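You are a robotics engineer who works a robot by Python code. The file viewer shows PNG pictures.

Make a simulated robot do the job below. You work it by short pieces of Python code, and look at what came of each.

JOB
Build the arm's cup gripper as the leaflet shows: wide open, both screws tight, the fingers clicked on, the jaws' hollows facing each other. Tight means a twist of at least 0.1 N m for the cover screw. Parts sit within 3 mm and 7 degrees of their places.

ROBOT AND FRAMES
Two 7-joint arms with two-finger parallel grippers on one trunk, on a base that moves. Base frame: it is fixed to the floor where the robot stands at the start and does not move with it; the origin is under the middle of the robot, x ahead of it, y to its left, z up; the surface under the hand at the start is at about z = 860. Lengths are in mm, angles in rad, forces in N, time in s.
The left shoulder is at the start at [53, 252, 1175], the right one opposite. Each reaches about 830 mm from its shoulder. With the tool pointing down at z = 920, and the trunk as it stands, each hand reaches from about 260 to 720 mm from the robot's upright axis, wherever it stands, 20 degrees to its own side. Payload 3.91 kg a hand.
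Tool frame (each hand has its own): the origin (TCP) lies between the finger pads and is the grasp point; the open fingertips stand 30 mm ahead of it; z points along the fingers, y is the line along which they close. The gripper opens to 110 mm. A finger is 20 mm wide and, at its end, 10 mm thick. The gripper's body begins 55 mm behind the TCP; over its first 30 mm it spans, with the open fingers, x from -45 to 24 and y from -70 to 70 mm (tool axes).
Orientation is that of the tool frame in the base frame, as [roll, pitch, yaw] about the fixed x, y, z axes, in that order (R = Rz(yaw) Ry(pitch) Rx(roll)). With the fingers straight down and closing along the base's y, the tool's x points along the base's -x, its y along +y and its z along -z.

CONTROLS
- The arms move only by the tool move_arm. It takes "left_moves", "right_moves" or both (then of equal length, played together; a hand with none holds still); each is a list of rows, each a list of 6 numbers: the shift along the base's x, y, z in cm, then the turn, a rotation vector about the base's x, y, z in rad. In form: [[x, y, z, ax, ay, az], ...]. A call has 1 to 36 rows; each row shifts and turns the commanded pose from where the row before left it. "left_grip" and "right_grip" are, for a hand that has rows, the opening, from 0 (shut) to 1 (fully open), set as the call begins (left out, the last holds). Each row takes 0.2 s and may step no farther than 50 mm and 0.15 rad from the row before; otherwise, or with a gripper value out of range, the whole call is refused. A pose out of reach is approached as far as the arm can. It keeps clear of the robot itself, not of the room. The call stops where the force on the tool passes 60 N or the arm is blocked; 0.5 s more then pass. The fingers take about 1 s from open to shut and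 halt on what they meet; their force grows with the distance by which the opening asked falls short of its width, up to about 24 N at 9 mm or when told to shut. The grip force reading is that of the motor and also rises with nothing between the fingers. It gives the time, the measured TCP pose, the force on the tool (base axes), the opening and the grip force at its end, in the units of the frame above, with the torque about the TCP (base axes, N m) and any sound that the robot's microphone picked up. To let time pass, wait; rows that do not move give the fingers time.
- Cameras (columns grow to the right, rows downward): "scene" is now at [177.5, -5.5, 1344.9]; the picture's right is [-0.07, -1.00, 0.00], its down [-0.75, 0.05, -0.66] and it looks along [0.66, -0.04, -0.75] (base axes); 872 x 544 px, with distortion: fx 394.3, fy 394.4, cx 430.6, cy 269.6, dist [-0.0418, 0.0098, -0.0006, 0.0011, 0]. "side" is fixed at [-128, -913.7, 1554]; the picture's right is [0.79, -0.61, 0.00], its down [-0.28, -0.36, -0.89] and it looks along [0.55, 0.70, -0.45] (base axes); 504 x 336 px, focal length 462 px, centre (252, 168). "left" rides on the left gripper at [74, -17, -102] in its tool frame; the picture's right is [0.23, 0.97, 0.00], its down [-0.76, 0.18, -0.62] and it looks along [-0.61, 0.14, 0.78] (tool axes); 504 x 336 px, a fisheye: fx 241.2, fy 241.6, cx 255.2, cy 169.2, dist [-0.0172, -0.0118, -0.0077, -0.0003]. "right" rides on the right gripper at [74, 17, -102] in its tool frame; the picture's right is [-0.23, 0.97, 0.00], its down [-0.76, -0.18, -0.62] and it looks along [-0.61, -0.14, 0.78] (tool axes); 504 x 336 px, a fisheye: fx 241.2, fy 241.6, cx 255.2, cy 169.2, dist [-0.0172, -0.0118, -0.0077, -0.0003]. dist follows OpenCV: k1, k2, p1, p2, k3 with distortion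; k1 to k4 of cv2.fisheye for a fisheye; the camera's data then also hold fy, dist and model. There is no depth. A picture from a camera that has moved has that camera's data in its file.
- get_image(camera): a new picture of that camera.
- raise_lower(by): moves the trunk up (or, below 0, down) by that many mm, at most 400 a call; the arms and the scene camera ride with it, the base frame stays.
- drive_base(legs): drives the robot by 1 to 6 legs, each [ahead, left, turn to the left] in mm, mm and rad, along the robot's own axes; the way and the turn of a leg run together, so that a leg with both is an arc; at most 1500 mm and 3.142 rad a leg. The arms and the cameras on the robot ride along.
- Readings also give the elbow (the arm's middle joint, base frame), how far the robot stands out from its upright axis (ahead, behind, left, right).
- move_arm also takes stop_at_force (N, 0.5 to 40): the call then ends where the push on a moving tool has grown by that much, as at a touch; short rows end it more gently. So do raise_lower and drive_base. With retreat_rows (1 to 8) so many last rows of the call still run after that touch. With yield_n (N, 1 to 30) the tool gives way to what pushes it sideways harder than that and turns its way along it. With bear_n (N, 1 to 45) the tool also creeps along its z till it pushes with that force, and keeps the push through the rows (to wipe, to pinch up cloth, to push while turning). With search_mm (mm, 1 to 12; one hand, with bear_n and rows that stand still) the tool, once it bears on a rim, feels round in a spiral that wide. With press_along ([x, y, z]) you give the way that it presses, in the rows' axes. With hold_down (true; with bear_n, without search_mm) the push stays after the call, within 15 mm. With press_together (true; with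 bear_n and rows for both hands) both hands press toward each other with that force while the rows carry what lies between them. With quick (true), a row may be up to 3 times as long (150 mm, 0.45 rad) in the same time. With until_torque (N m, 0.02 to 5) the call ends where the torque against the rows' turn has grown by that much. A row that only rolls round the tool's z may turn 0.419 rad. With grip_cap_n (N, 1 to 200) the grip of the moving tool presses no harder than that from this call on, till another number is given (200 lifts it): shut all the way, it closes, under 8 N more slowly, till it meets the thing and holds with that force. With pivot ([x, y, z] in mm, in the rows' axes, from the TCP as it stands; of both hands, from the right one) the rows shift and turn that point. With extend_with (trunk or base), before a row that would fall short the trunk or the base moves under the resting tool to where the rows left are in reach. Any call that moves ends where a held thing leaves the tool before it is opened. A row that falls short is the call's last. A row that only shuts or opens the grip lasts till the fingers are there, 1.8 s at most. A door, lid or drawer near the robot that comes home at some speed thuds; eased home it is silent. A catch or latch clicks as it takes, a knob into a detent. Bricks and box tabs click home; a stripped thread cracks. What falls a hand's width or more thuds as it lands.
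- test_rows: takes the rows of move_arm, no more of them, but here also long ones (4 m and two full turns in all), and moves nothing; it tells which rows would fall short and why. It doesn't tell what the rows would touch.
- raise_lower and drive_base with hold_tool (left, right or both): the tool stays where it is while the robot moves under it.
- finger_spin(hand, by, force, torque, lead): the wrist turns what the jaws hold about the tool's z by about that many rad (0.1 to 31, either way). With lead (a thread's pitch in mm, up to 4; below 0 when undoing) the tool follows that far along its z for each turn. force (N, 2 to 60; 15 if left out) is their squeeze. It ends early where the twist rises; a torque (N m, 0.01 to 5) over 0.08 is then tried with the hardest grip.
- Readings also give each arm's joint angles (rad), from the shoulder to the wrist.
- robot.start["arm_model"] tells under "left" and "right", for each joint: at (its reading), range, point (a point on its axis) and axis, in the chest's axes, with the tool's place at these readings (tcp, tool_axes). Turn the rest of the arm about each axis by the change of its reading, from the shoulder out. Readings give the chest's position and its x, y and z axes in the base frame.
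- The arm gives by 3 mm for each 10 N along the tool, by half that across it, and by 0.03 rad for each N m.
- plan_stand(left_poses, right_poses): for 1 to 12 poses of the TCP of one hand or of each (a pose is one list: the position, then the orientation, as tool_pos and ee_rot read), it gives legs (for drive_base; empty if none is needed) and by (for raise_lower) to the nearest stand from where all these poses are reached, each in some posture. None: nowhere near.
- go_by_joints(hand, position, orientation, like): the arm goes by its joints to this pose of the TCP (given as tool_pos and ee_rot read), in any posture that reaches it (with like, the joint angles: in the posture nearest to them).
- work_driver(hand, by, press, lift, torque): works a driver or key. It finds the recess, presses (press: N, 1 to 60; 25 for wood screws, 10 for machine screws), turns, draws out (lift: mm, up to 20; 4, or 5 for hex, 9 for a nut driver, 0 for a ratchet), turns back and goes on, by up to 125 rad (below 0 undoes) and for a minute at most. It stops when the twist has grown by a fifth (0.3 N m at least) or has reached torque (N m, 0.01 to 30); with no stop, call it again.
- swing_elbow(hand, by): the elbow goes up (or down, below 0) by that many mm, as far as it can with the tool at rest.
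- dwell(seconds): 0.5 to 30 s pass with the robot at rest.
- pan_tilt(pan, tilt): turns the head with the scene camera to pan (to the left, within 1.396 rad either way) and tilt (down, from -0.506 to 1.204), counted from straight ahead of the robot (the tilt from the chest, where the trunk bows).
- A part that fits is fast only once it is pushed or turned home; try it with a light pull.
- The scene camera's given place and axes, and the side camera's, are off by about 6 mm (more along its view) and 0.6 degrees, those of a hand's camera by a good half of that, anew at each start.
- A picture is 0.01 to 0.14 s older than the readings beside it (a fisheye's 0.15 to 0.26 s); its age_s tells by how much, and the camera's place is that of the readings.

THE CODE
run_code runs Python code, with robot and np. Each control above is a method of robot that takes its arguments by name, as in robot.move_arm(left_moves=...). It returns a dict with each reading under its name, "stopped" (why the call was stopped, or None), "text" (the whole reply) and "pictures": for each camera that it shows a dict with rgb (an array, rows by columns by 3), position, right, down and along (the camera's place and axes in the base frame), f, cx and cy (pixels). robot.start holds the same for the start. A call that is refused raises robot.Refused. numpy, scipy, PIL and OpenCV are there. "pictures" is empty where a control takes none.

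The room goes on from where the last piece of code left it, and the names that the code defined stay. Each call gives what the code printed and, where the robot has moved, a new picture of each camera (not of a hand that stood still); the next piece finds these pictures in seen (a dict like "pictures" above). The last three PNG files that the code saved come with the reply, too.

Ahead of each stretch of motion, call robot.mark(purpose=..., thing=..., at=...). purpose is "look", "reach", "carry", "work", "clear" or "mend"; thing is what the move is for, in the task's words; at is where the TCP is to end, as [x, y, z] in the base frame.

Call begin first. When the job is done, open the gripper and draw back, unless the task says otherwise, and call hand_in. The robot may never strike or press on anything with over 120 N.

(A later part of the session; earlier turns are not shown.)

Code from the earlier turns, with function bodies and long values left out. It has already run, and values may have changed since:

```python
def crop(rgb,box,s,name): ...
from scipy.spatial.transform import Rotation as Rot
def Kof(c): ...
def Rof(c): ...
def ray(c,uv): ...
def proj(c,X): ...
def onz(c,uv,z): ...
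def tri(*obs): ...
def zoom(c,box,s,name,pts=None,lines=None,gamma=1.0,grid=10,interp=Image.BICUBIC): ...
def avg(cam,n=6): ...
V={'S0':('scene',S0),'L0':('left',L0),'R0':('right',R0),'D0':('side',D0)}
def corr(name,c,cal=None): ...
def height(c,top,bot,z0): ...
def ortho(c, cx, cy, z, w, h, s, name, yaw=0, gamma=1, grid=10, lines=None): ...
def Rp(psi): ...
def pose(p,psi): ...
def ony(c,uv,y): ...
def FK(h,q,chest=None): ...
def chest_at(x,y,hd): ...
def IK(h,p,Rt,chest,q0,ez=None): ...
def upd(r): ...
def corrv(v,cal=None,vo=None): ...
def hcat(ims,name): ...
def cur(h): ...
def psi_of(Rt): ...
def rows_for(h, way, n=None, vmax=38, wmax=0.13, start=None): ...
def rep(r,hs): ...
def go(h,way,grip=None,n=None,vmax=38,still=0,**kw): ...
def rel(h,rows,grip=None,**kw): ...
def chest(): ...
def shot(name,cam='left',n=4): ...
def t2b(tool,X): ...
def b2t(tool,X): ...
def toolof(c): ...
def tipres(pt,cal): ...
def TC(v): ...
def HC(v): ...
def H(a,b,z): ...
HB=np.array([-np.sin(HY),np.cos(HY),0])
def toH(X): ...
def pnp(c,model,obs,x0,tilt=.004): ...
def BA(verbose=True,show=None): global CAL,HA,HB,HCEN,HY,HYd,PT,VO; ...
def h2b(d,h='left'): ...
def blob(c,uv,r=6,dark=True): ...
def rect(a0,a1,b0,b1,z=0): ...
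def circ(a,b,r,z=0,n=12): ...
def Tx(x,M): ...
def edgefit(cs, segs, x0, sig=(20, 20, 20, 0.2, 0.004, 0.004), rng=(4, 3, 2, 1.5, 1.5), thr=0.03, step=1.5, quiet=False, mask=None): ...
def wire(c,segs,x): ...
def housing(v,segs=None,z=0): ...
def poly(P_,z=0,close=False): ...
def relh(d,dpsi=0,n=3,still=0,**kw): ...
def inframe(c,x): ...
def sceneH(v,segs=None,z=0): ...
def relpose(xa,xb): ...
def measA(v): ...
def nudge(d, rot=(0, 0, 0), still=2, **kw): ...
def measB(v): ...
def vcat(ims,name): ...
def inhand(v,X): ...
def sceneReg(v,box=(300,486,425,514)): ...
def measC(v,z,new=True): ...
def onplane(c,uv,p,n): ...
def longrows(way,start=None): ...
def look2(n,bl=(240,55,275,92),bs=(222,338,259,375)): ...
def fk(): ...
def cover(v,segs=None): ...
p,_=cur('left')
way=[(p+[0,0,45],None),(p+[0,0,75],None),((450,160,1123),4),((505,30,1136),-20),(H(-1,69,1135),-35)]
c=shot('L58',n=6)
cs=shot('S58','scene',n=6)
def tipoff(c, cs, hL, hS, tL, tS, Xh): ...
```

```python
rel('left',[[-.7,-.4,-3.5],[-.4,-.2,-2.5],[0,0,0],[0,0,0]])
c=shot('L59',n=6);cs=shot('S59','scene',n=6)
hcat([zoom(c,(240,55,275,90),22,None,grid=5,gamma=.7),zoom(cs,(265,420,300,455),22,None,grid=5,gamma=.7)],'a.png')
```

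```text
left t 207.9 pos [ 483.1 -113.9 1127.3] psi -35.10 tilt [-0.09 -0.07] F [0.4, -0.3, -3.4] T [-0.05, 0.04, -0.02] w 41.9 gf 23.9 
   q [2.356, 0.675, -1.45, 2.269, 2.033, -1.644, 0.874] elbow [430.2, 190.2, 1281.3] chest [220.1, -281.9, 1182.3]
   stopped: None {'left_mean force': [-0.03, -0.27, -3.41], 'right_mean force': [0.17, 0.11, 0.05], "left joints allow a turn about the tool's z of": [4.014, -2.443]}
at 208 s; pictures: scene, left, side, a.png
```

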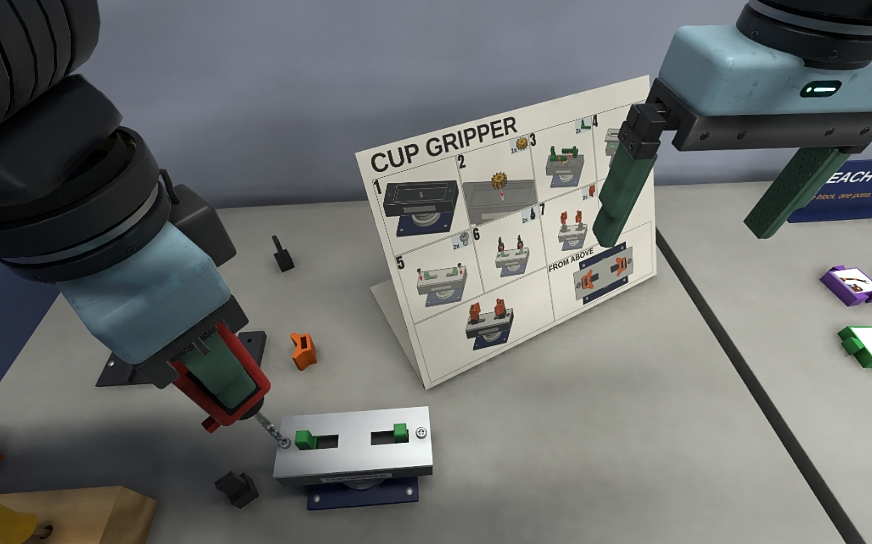

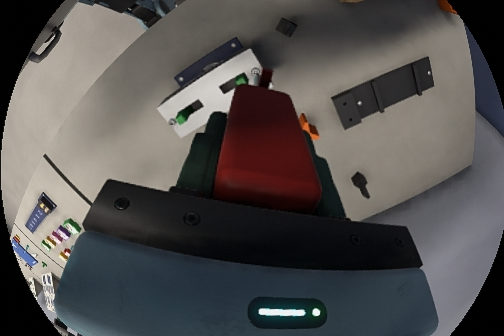

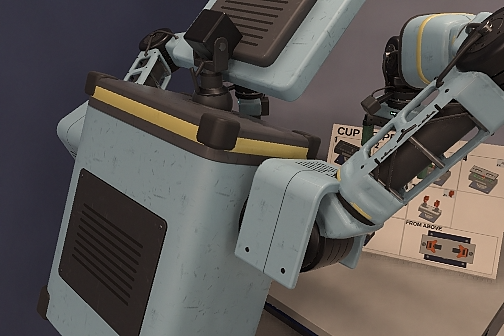

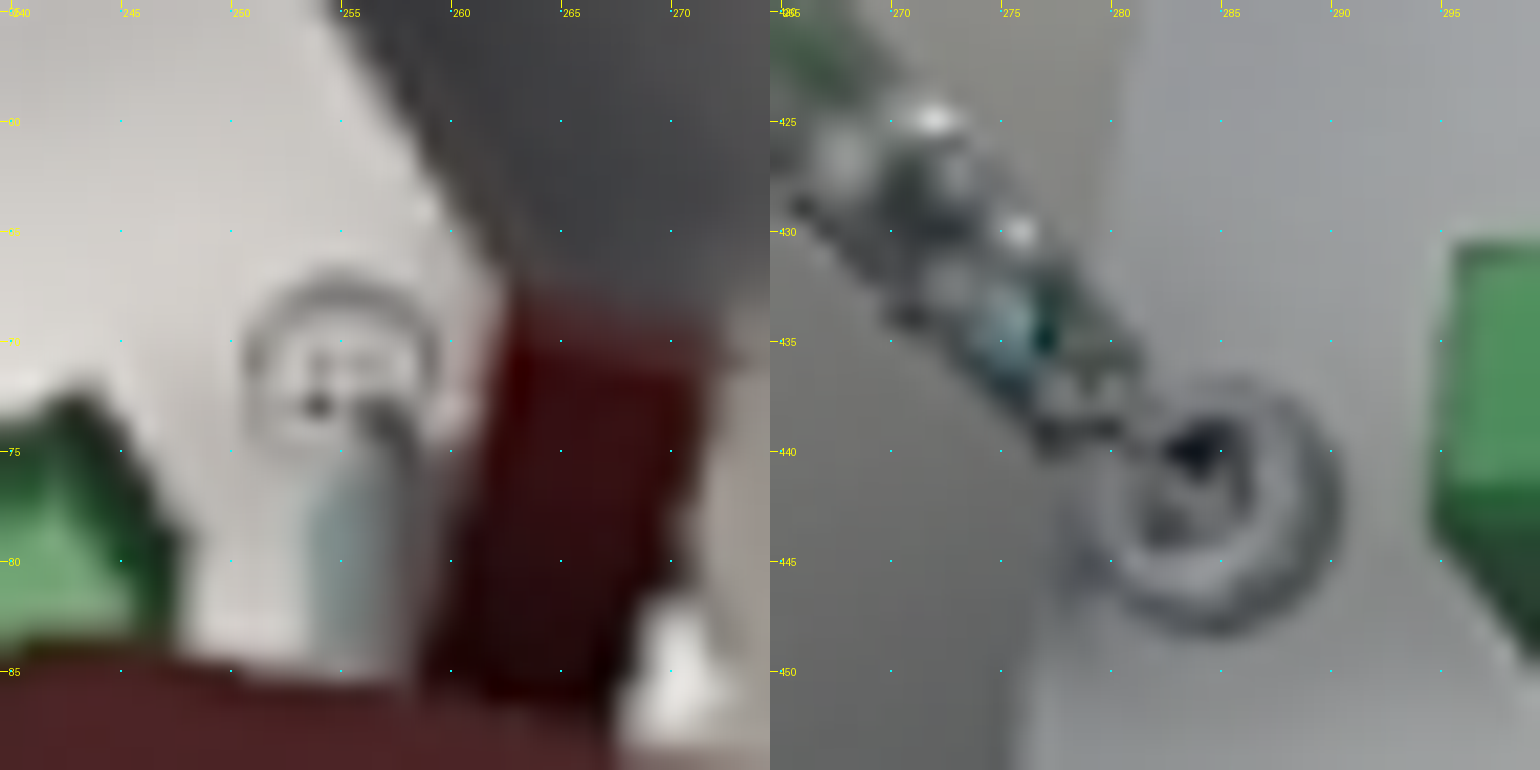

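```python
tipoff(c,cs,(255.0,72.0),(284.0,441.6),(256.3,72.5),(282.0,440.2),H(0,67,944))
print(inhand('L59',H(0,67,944)),onz(HC('L59'),(255.0,72.0),-183),onz(HC('L58'),(256.3,72.5),-177.5))
X=H(0,67,944);dS=proj(cs,X)-[284.0,441.6];dL=proj(c,X)-[255,72]
ax=[X+[0,0,k] for k in (0,5,10,20,30,40,50,60)]
hcat([zoom(c,(235,55,280,100),17,None,grid=5,gamma=.7,pts=proj(c,ax)-dL),zoom(cs,(245,405,295,450),17,None,grid=5,gamma=.7,pts=proj(cs,ax)-dS)],'a.png')
```

```text
px shifts [0.63 0.02] [-0.07  0.55] tip-head [0.5  1.45 2.37] [[-0.0, -0.0], [0.0, -0.0]]
6 [-0.42  1.8   6.  ] [-0.6   0.04  6.  ]
8 [-0.95  2.    8.  ] [-1.19 -0.74  8.  ]
10 [-1.48  2.2  10.  ] [-1.77 -1.51 10.  ]
12 [-2.01  2.4  12.  ] [-2.36 -2.29 12.  ]
14 [-2.54  2.59 14.  ] [-2.94 -3.07 14.  ]
16 [-3.07  2.79 16.  ] [-3.53 -3.84 16.  ]
[   3.35   -0.61 -183.15] [   3.46   -1.36 -183.  ] [   2.22   -0.07 -177.5 ]
at 208 s; pictures: a.png
```

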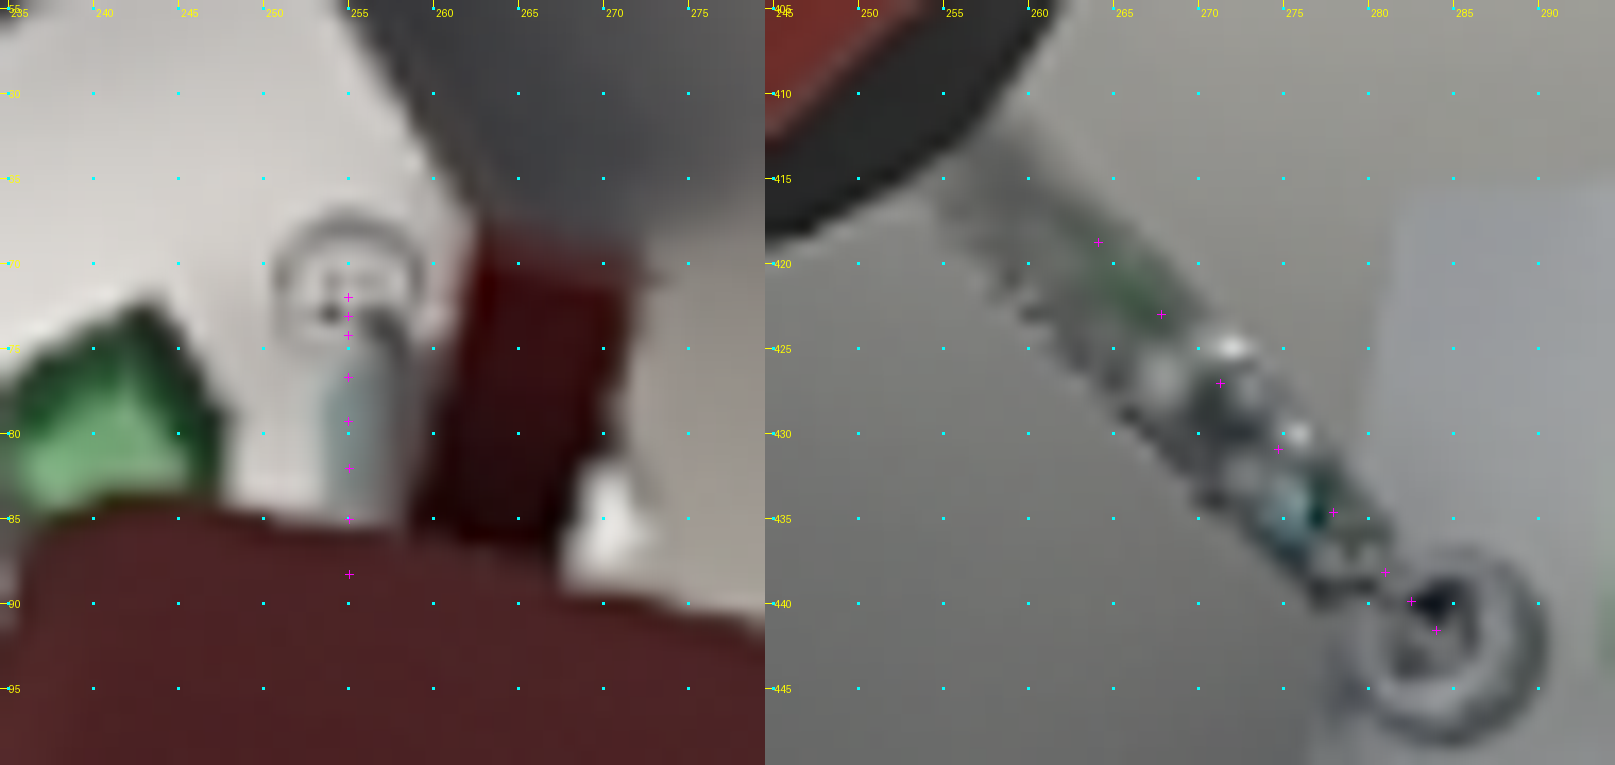

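```python
robot.mark(purpose='work',thing='left cover screw',at=H(-1,68,1118).tolist())
rel('left',[[.4,-1.2,.3],[0,0,0]])
r=upd(robot.work_driver(hand='left',by=60,press=12,lift=6));rep(r,'left');print(r['text'])
c=shot('L60',n=6);cs=shot('S60','scene',n=6)
hcat([zoom(c,(240,55,275,90),22,None,grid=5,gamma=.7),zoom(cs,(265,420,300,455),22,None,grid=5,gamma=.7)],'a.png')
```

```text
left t 208.4 pos [ 483.8 -114.8 1129.3] psi -35.10 tilt [-0.16 -0.17] F [0.8, 1.0, -3.4] T [-0.02, 0.0, 0.02] w 41.9 gf 23.9 
   q [2.358, 0.667, -1.449, 2.264, 2.035, -1.644, 0.878] elbow [431.3, 189.3, 1282.5] chest [220.2, -282.0, 1182.4]
   stopped: None {"left joints allow a turn about the tool's z of": [4.014, -2.443]}
left t 231.7 pos [ 482.6 -113.5 1117.3] psi -33.61 tilt [-0.2  -0.14] F [-0.7, -0.2, -6.6] T [-0.03, -0.05, 0.17] w 41.9 gf 23.5 
   q [2.33, 0.674, -1.457, 2.286, 2.004, -1.632, 0.915] elbow [436.7, 189.6, 1271.8] chest [220.4, -281.9, 1182.3]
   stopped: the twist has grown {'heard': 'click', 'turned': 0.0}
time_s: 231.7
left_tool_pos: [482.6, -113.5, 1117.3]
left_ee_rot: [-3.14, 0.004, 2.555]
left_contact_force: [-0.7, -0.2, -6.6]
left_torque: [-0.03, -0.05, 0.17]
left_width: 41.9
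left_finger_force: 23.5
left_joint angles: [2.33, 0.674, -1.457, 2.286, 2.004, -1.632, 0.915]
left_elbow: [436.7, 189.6, 1271.8]
right_tool_pos: [590.2, -437.4, 1176.3]
right_ee_rot: [-3.141, 0.0, -2.998]
right_contact_force: [0.4, -0.3, -0.1]
right_torque: [-0.03, 0.0, -0.02]
right_width: 109.9
right_finger_force: 0.1
right_joint angles: [0.045, 2.531, 0.712, 2.063, -0.724, 1.281, -2.255]
right_elbow: [416.8, -686.8, 1433.3]
trunk travel left (down, up): [-434.0, 81.0]
robot x, y, heading: [182.6, -285.4, 0.147]
stands out: [432.0, 280.0, 502.0, 505.0]
chest position: [220.4, -281.9, 1182.3]
chest axes: [[0.9113, 0.1306, -0.3904], [-0.1419, 0.9899, -0.0001], [0.3865, 0.0555, 0.9206]]
head pan, tilt: [-0.066, 0.843]
heard: click
turned: 0.0
stopped: the twist has grown
at 232 s; pictures: scene, left, side, a.png
```

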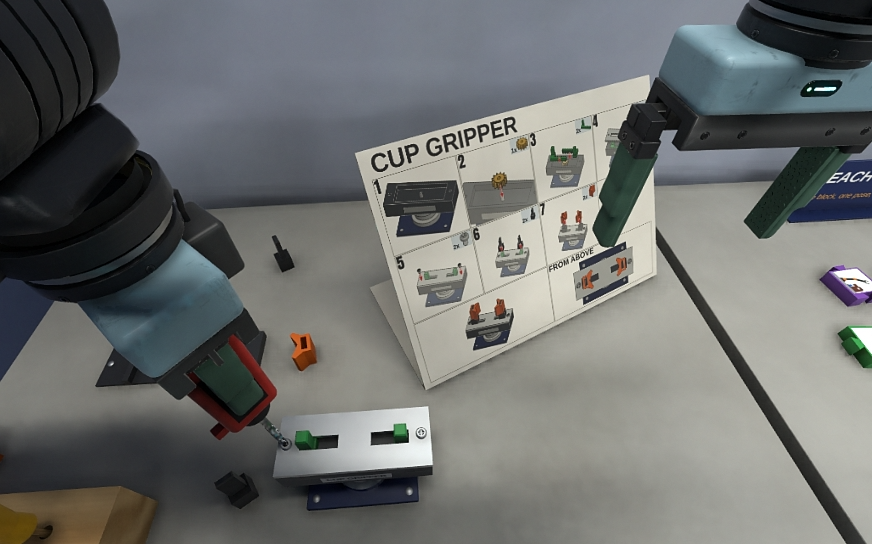

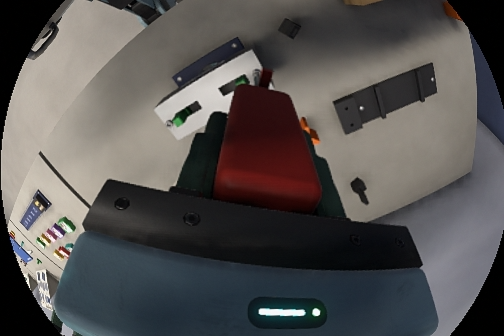

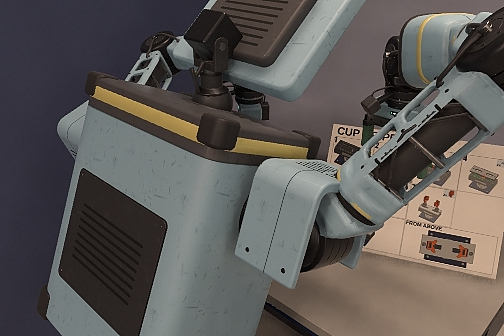

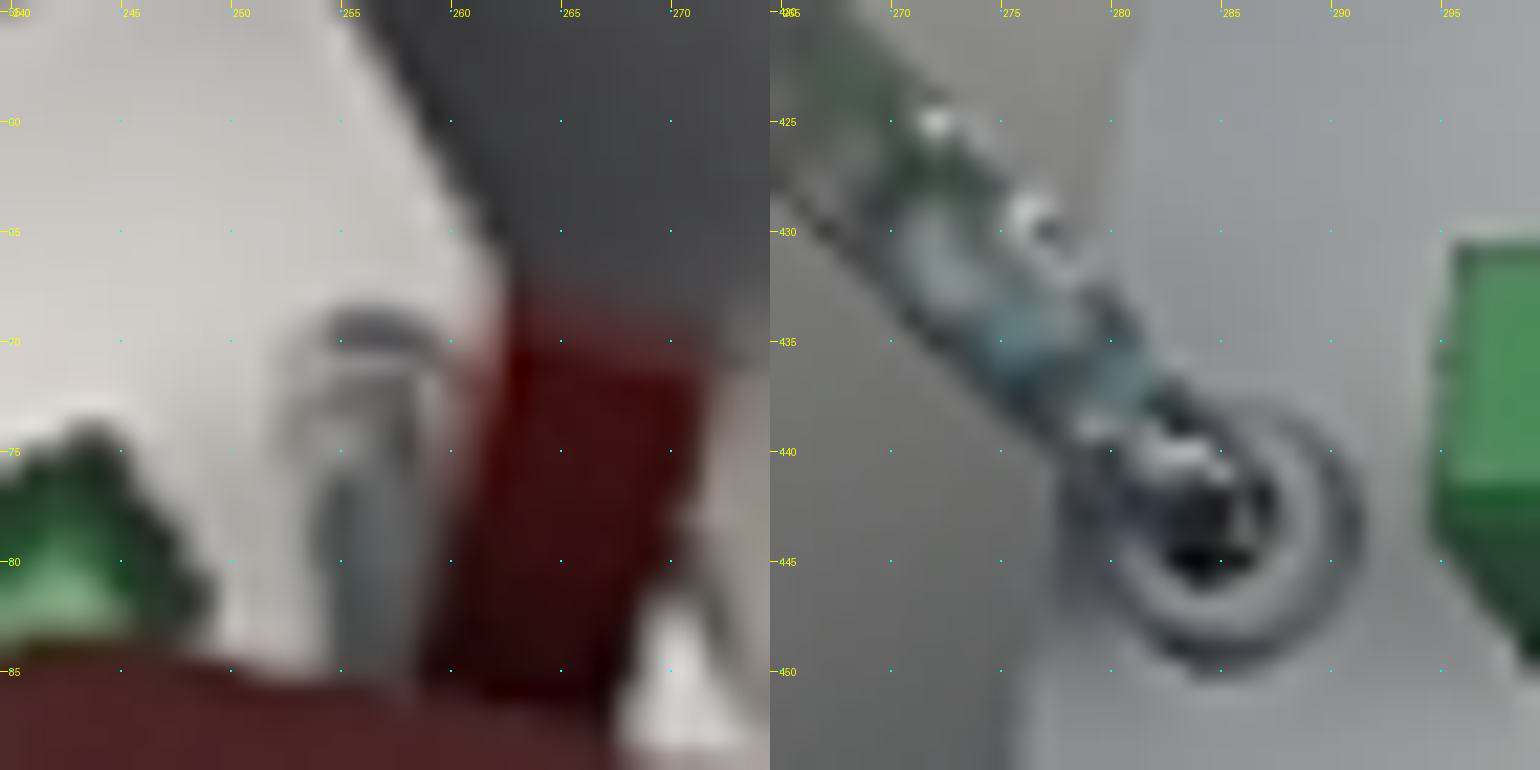

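```python
print(cs['position'])
p,_=cur('left')
def tcp_for(tip,psi,th=(2.2,-0.1,-177.5)):
    return np.array(tip)-Rot.from_euler('z',psi,degrees=True).apply(th)
T2=tcp_for(H(0,-67,944+9),-60)
way=[(p+[0,0,14],None),(p+[0,0,27],None),(np.r_[T2[:2]+6*HB[:2],1144],-60),(T2,None)]
print(T2,robot.test_rows(left_moves=longrows(way+[(T2-[0,0,20],None)]))['text'])
```

```text
[ 371.1  -266.65 1339.71]
[ 504.08 -246.03 1130.5 ] every row is in reach
at 232 s; pictures: scene, side
```

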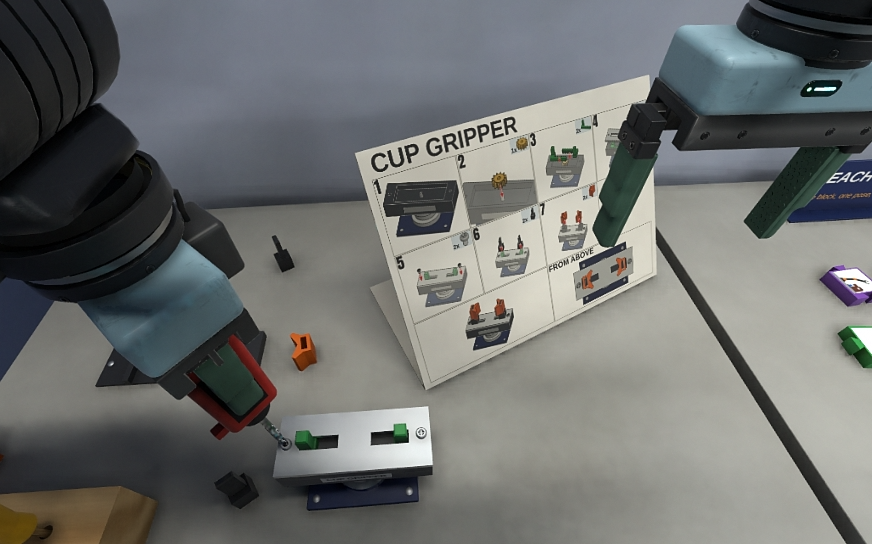

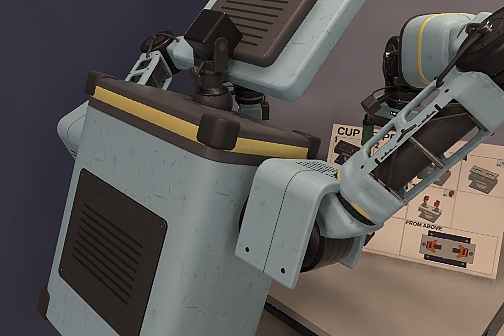

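```python
robot.mark(purpose='carry',thing='red electric driver to the right cover screw',at=T2.tolist())
w1=rows_for('left',[(p+[0,0,27],None)],n=3)
w2=rows_for('left',[(np.r_[p[:2]-25*HB[:2],1149],-39),(np.r_[T2[:2]+2*HB[:2],1146],-60),(T2,None)],start=(p+[0,0,27],Rp(psi_of(cur('left')[1]))),vmax=30)
r=upd(robot.move_arm(left_moves=w1+w2+[[0]*6]*3));rep(r,'left')
c=shot('L61',n=6);cs=shot('S61','scene',n=6)
hcat([zoom(c,(240,55,275,90),22,None,grid=5,gamma=.9),zoom(cs,(400,410,435,445),22,None,grid=5,gamma=.7)],'a.png')
hcat([zoom(V['S58'][1],(270,425,320,455),16,None,grid=5,gamma=.7),zoom(cs,(270,425,320,455),16,None,grid=5,gamma=.7)],'b.png')
print(inhand('L61',H(0,-67,944)))
```

```text
left t 234.4 pos [ 503.8 -246.3 1131.7] psi -60.19 tilt [0.1  0.29] F [1.0, 0.1, -3.6] T [-0.04, 0.03, 0.0] w 41.9 gf 24.4 
   q [2.316, 0.232, -1.421, 1.99, 1.976, -1.637, 0.606] elbow [503.8, 59.3, 1287.9] chest [220.1, -282.0, 1182.4]
   stopped: None {'left_mean force': [0.03, -0.09, -3.17], 'right_mean force': [0.37, 0.34, 0.22], "left joints allow a turn about the tool's z of": [3.665, -2.618]}
[   3.76    0.53 -187.31]
at 234 s; pictures: scene, left, side, a.png, b.png
```

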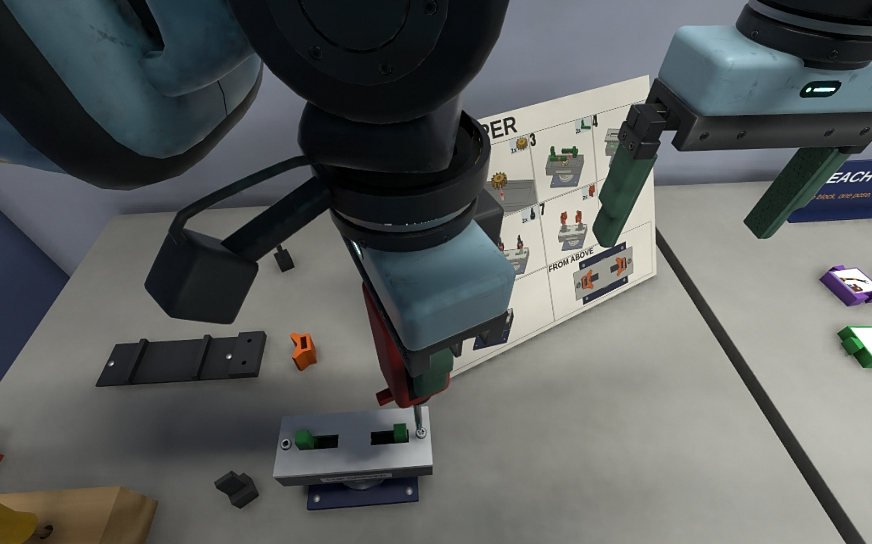

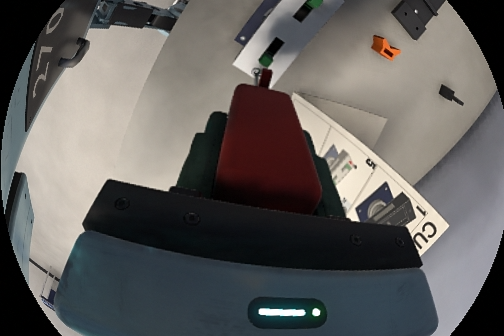

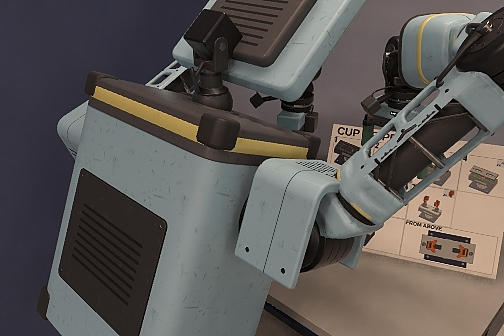

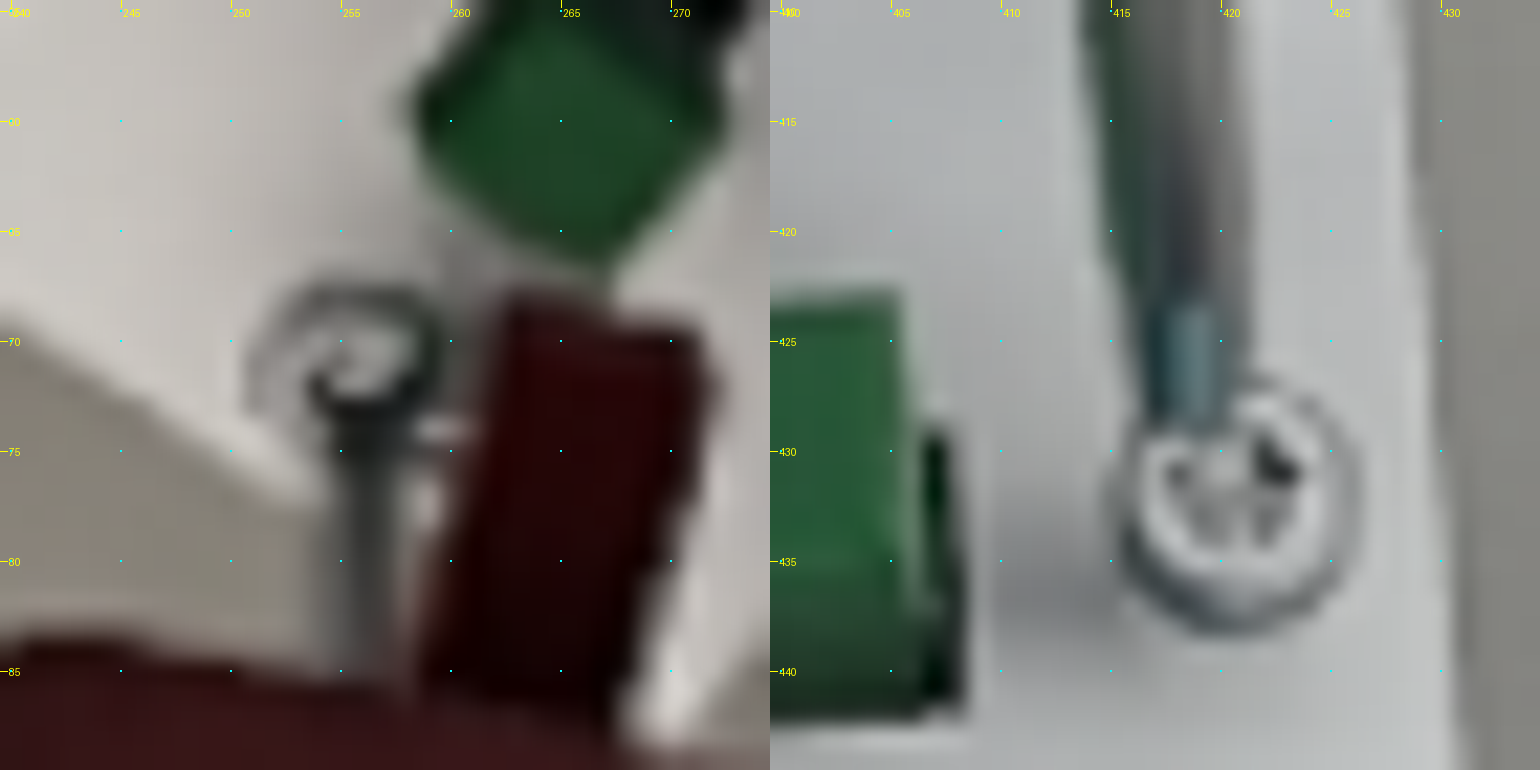

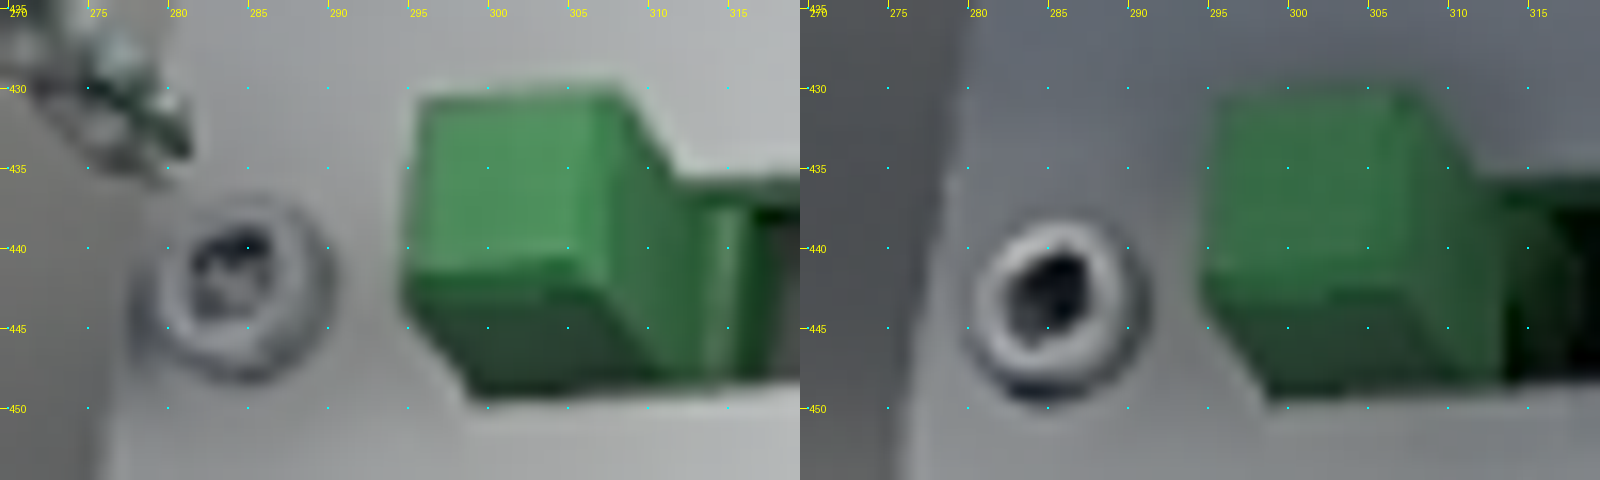

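```python
X=H(0,-67,944)
tipoff(c,cs,(255.2,71.3),(420.6,431.8),(256.2,72.4),(419.0,430.3),X)
dS=proj(cs,X)-[420.6,431.8];dL=proj(c,X)-[255.2,71.3]
ax=[X+[0,0,k] for k in (0,5,10,20,30,40,50,60)]
hcat([zoom(c,(235,55,280,100),17,None,grid=5,gamma=.7,pts=proj(c,ax)-dL),zoom(cs,(395,398,445,443),17,None,grid=5,gamma=.7,pts=proj(cs,ax)-dS)],'a.png')
```

```text
px shifts [1.25 0.34] [ 0.12 -0.02] tip-head [0.33 1.12 4.83] [[-0.1, -0.5], [0.4, -0.6]]
6 [0.7  0.97 6.  ] [-0.7   1.39  6.  ]
8 [0.32 1.36 8.  ] [-1.38  1.28  8.  ]
10 [-0.07  1.75 10.  ] [-2.07  1.18 10.  ]
12 [-0.46  2.14 12.  ] [-2.75  1.07 12.  ]
14 [-0.84  2.54 14.  ] [-3.44  0.97 14.  ]
16 [-1.23  2.93 16.  ] [-4.12  0.87 16.  ]
at 234 s; pictures: a.png
```

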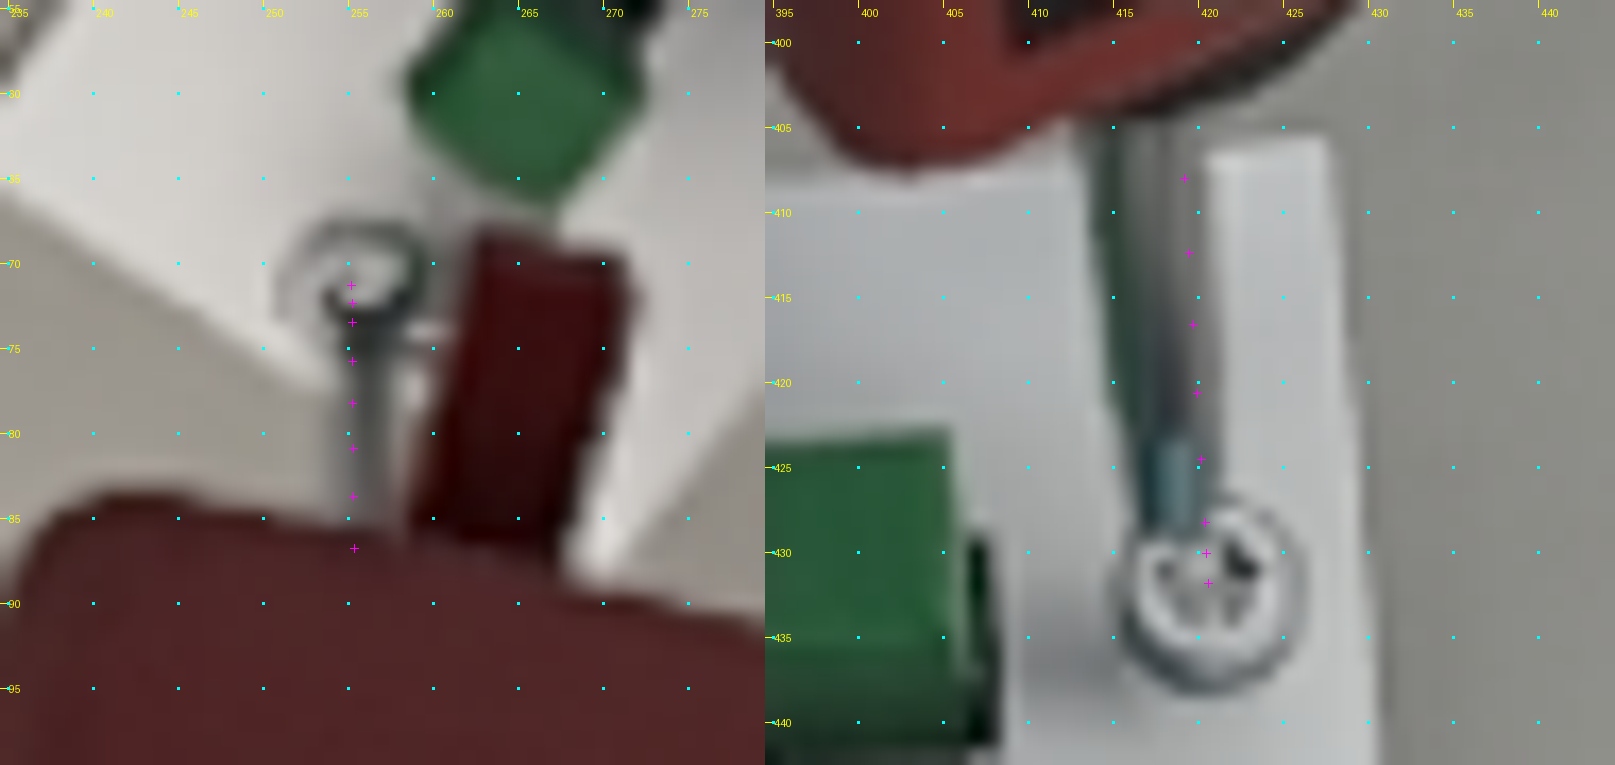

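```python
robot.mark(purpose='work',thing='right cover screw',at=(T2-[0,1,13]).tolist())
rel('left',[[.2,-1.3,-1.5],[0,0,0]])
r=upd(robot.work_driver(hand='left',by=60,press=12,lift=6));rep(r,'left')
c=shot('L62',n=6);cs=shot('S62','scene',n=6)
hcat([zoom(c,(240,55,275,90),22,None,grid=5,gamma=.9),zoom(cs,(400,410,435,445),22,None,grid=5,gamma=.7)],'a.png')
```

```text
left t 235.0 pos [ 505.7 -247.8 1129.3] psi -60.19 tilt [0.1  0.29] F [0.2, 0.1, -4.2] T [0.02, 0.01, 0.02] w 41.9 gf 23.7 
   q [2.314, 0.223, -1.424, 1.983, 1.972, -1.635, 0.606] elbow [501.6, 59.5, 1289.0] chest [220.2, -282.1, 1182.4]
   stopped: None {"left joints allow a turn about the tool's z of": [3.665, -2.618]}
left t 255.6 pos [ 504.9 -247.9 1116.5] psi -58.65 tilt [0.16 0.4 ] F [0.2, -0.3, -5.7] T [-0.02, 0.03, 0.16] w 41.9 gf 24.0 
   q [2.29, 0.227, -1.438, 2.004, 1.944, -1.621, 0.642] elbow [506.1, 60.9, 1281.2] chest [220.3, -282.0, 1182.4]
   stopped: the twist has grown {'heard': 'click', 'turned': 0.0}
at 256 s; pictures: scene, left, side, a.png
```

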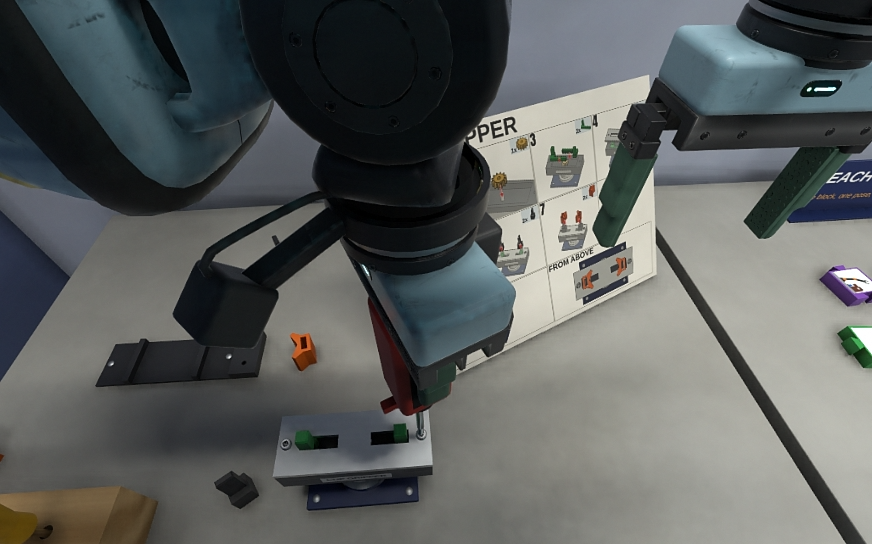

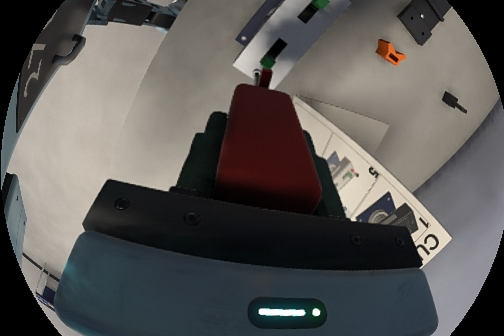

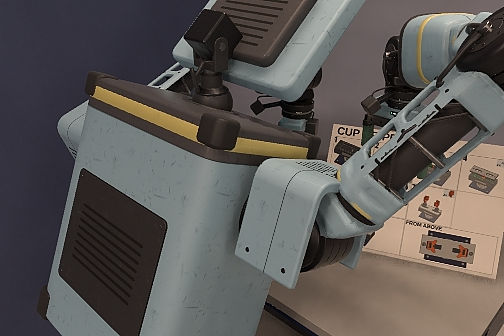

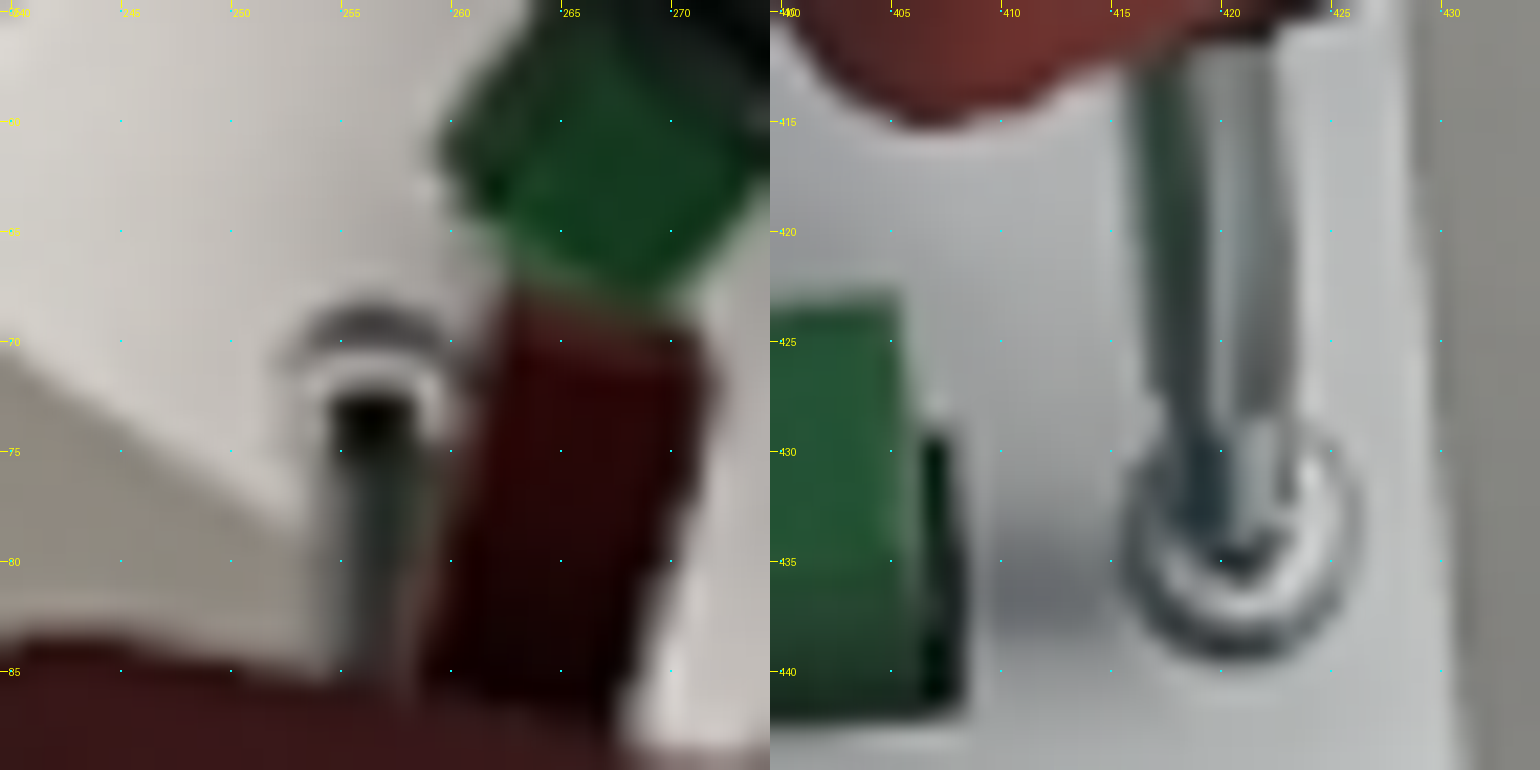

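```python
p,_=cur('left')
robot.mark(purpose='carry',thing='red electric driver back to its block',at=[380.3,169.4,1041])
w1=rows_for('left',[(p+[0,0,27],None)],n=3)
w2=rows_for('left',[(np.r_[p[:2]+25*HB[:2],1150],-55),(H(4,70,1150),-35),((495,40,1138),-18),((450,156,1123),4),((380.5,169.4,1115),8.5)],start=(p+[0,0,27],Rp(psi_of(cur('left')[1]))))
print(len(w1+w2))
r=upd(robot.move_arm(left_moves=w1+w2+[[0]*6]*3));rep(r,'left')
c=shot('L63',n=6);cs=shot('S63','scene',n=8)
hcat([zoom(V['L43'][1],(150,10,330,130),4.5,None,grid=20,gamma=.7),zoom(c,(150,10,330,130),4.5,None,grid=20,gamma=.7)],'a.png')
zoom(cs,(270,400,440,470),9,'b.png',gamma=.9)
print(toolof(V['L63'][1])[0],V['L43'][1]['tool'][0])
```

```text
18
left t 259.9 pos [ 380.8  170.6 1119. ] psi 8.69 tilt [-0.04  0.05] F [-0.3, 0.4, -2.9] T [0.03, -0.01, -0.04] w 41.9 gf 24.2 
   q [2.307, 1.716, -1.34, 2.36, 1.958, -1.993, 0.733] elbow [134.2, 299.6, 1172.7] chest [220.2, -281.8, 1182.2]
   stopped: None {'left_mean force': [-0.22, 0.04, -3.44], 'right_mean force': [0.03, 0.07, 0.11], "left joints allow a turn about the tool's z of": [3.665, -2.269]}
[ 380.33  169.45 1118.58] [ 382.   170.  1111.3]
at 260 s; pictures: scene, left, side, a.png, b.png
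```

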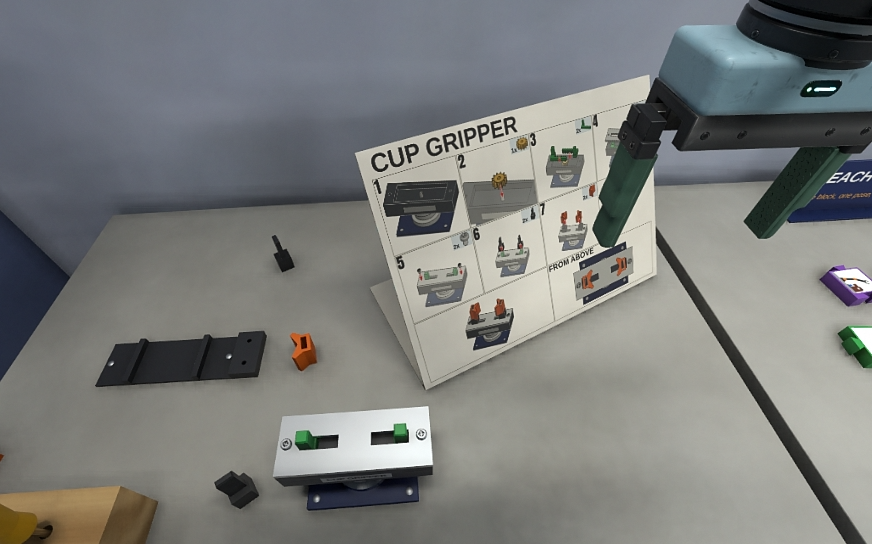

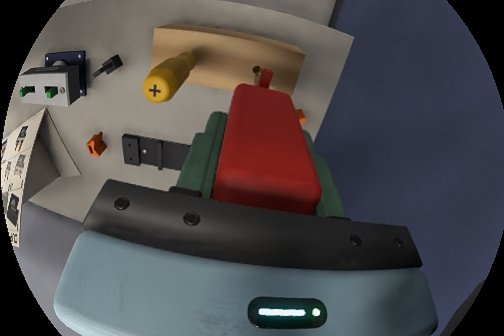

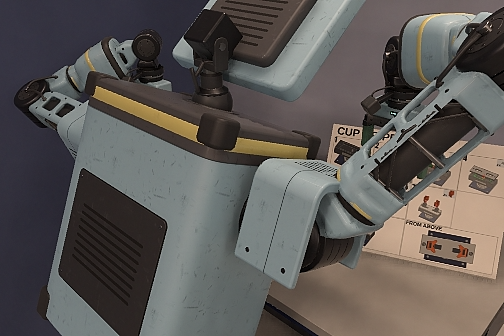

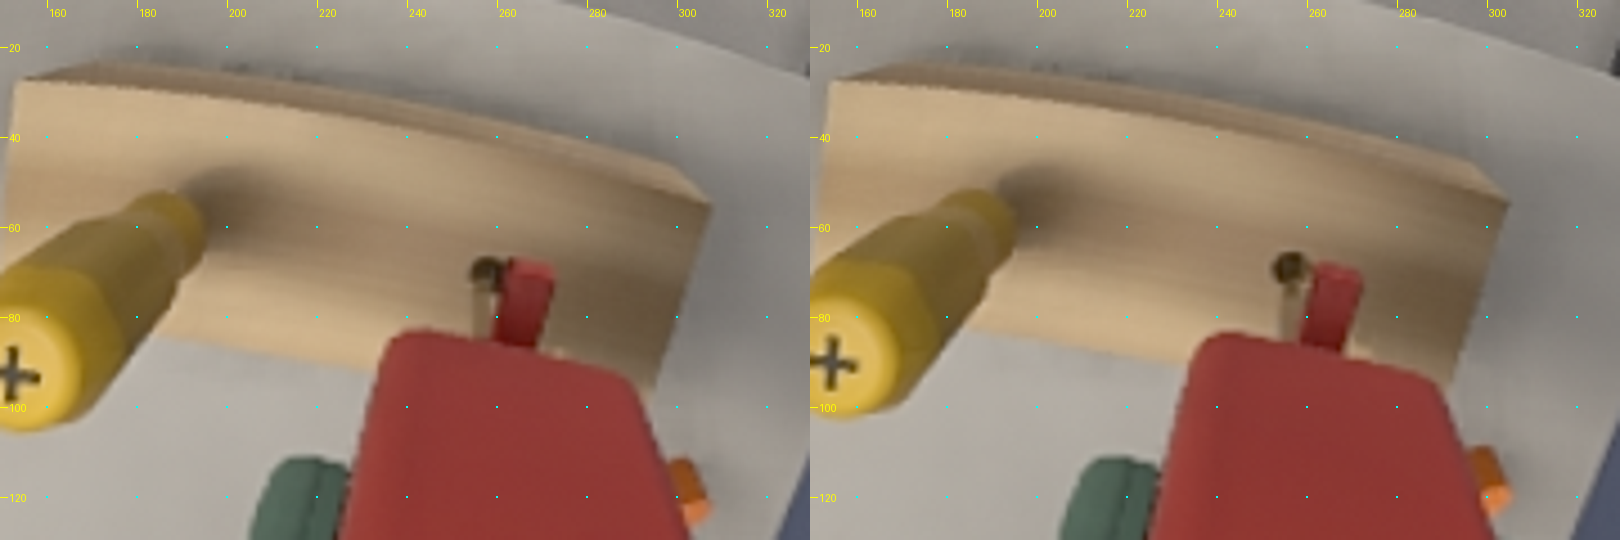

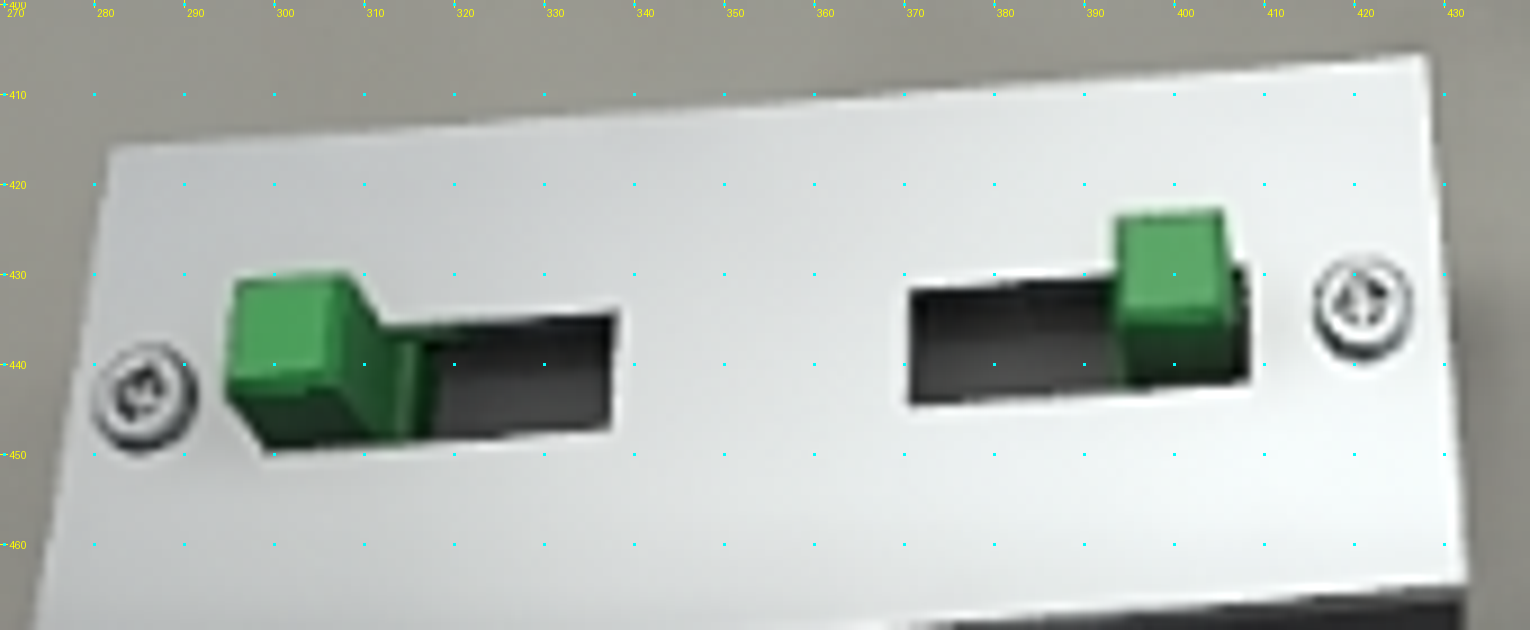

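```python
print(onz(HC('L63'),(256.3,69.3),-190.6))
rel('left',[[-.3,-.1,-10],[-.3,0,-10]]+[[0,0,-14]]*4+[[0,0,-2.5]],stop_at_force=5)
print(robot.dwell(seconds=.5)['left_mean force'])
```

```text
[   1.7    -0.15 -190.6 ]
left t 263.8 pos [ 379.8  171.2 1041.7] psi 8.74 tilt [ 0.01 -0.29] F [1.3, 0.4, -3.3] T [-0.01, -0.09, 0.02] w 41.9 gf 24.2 
   q [2.217, 1.827, -1.534, 2.456, 1.744, -1.785, 0.656] elbow [103.3, 289.7, 1159.3] chest [219.6, -282.2, 1181.4]
   stopped: stopped in row 7 (left hand): the force on the tool changed by as much as was asked; the commanded pose now lies on the row's line, as far along as the tool got {"left joints allow a turn about the tool's z of": [3.665, -2.269], 'stopped in row 7 (left hand)': "the force on the tool changed by as much as was asked; the commanded pose now lies on the row's line, as far along as the tool got"}
[0.5, -0.36, -2.48]
at 264 s; pictures: scene, left, side
```

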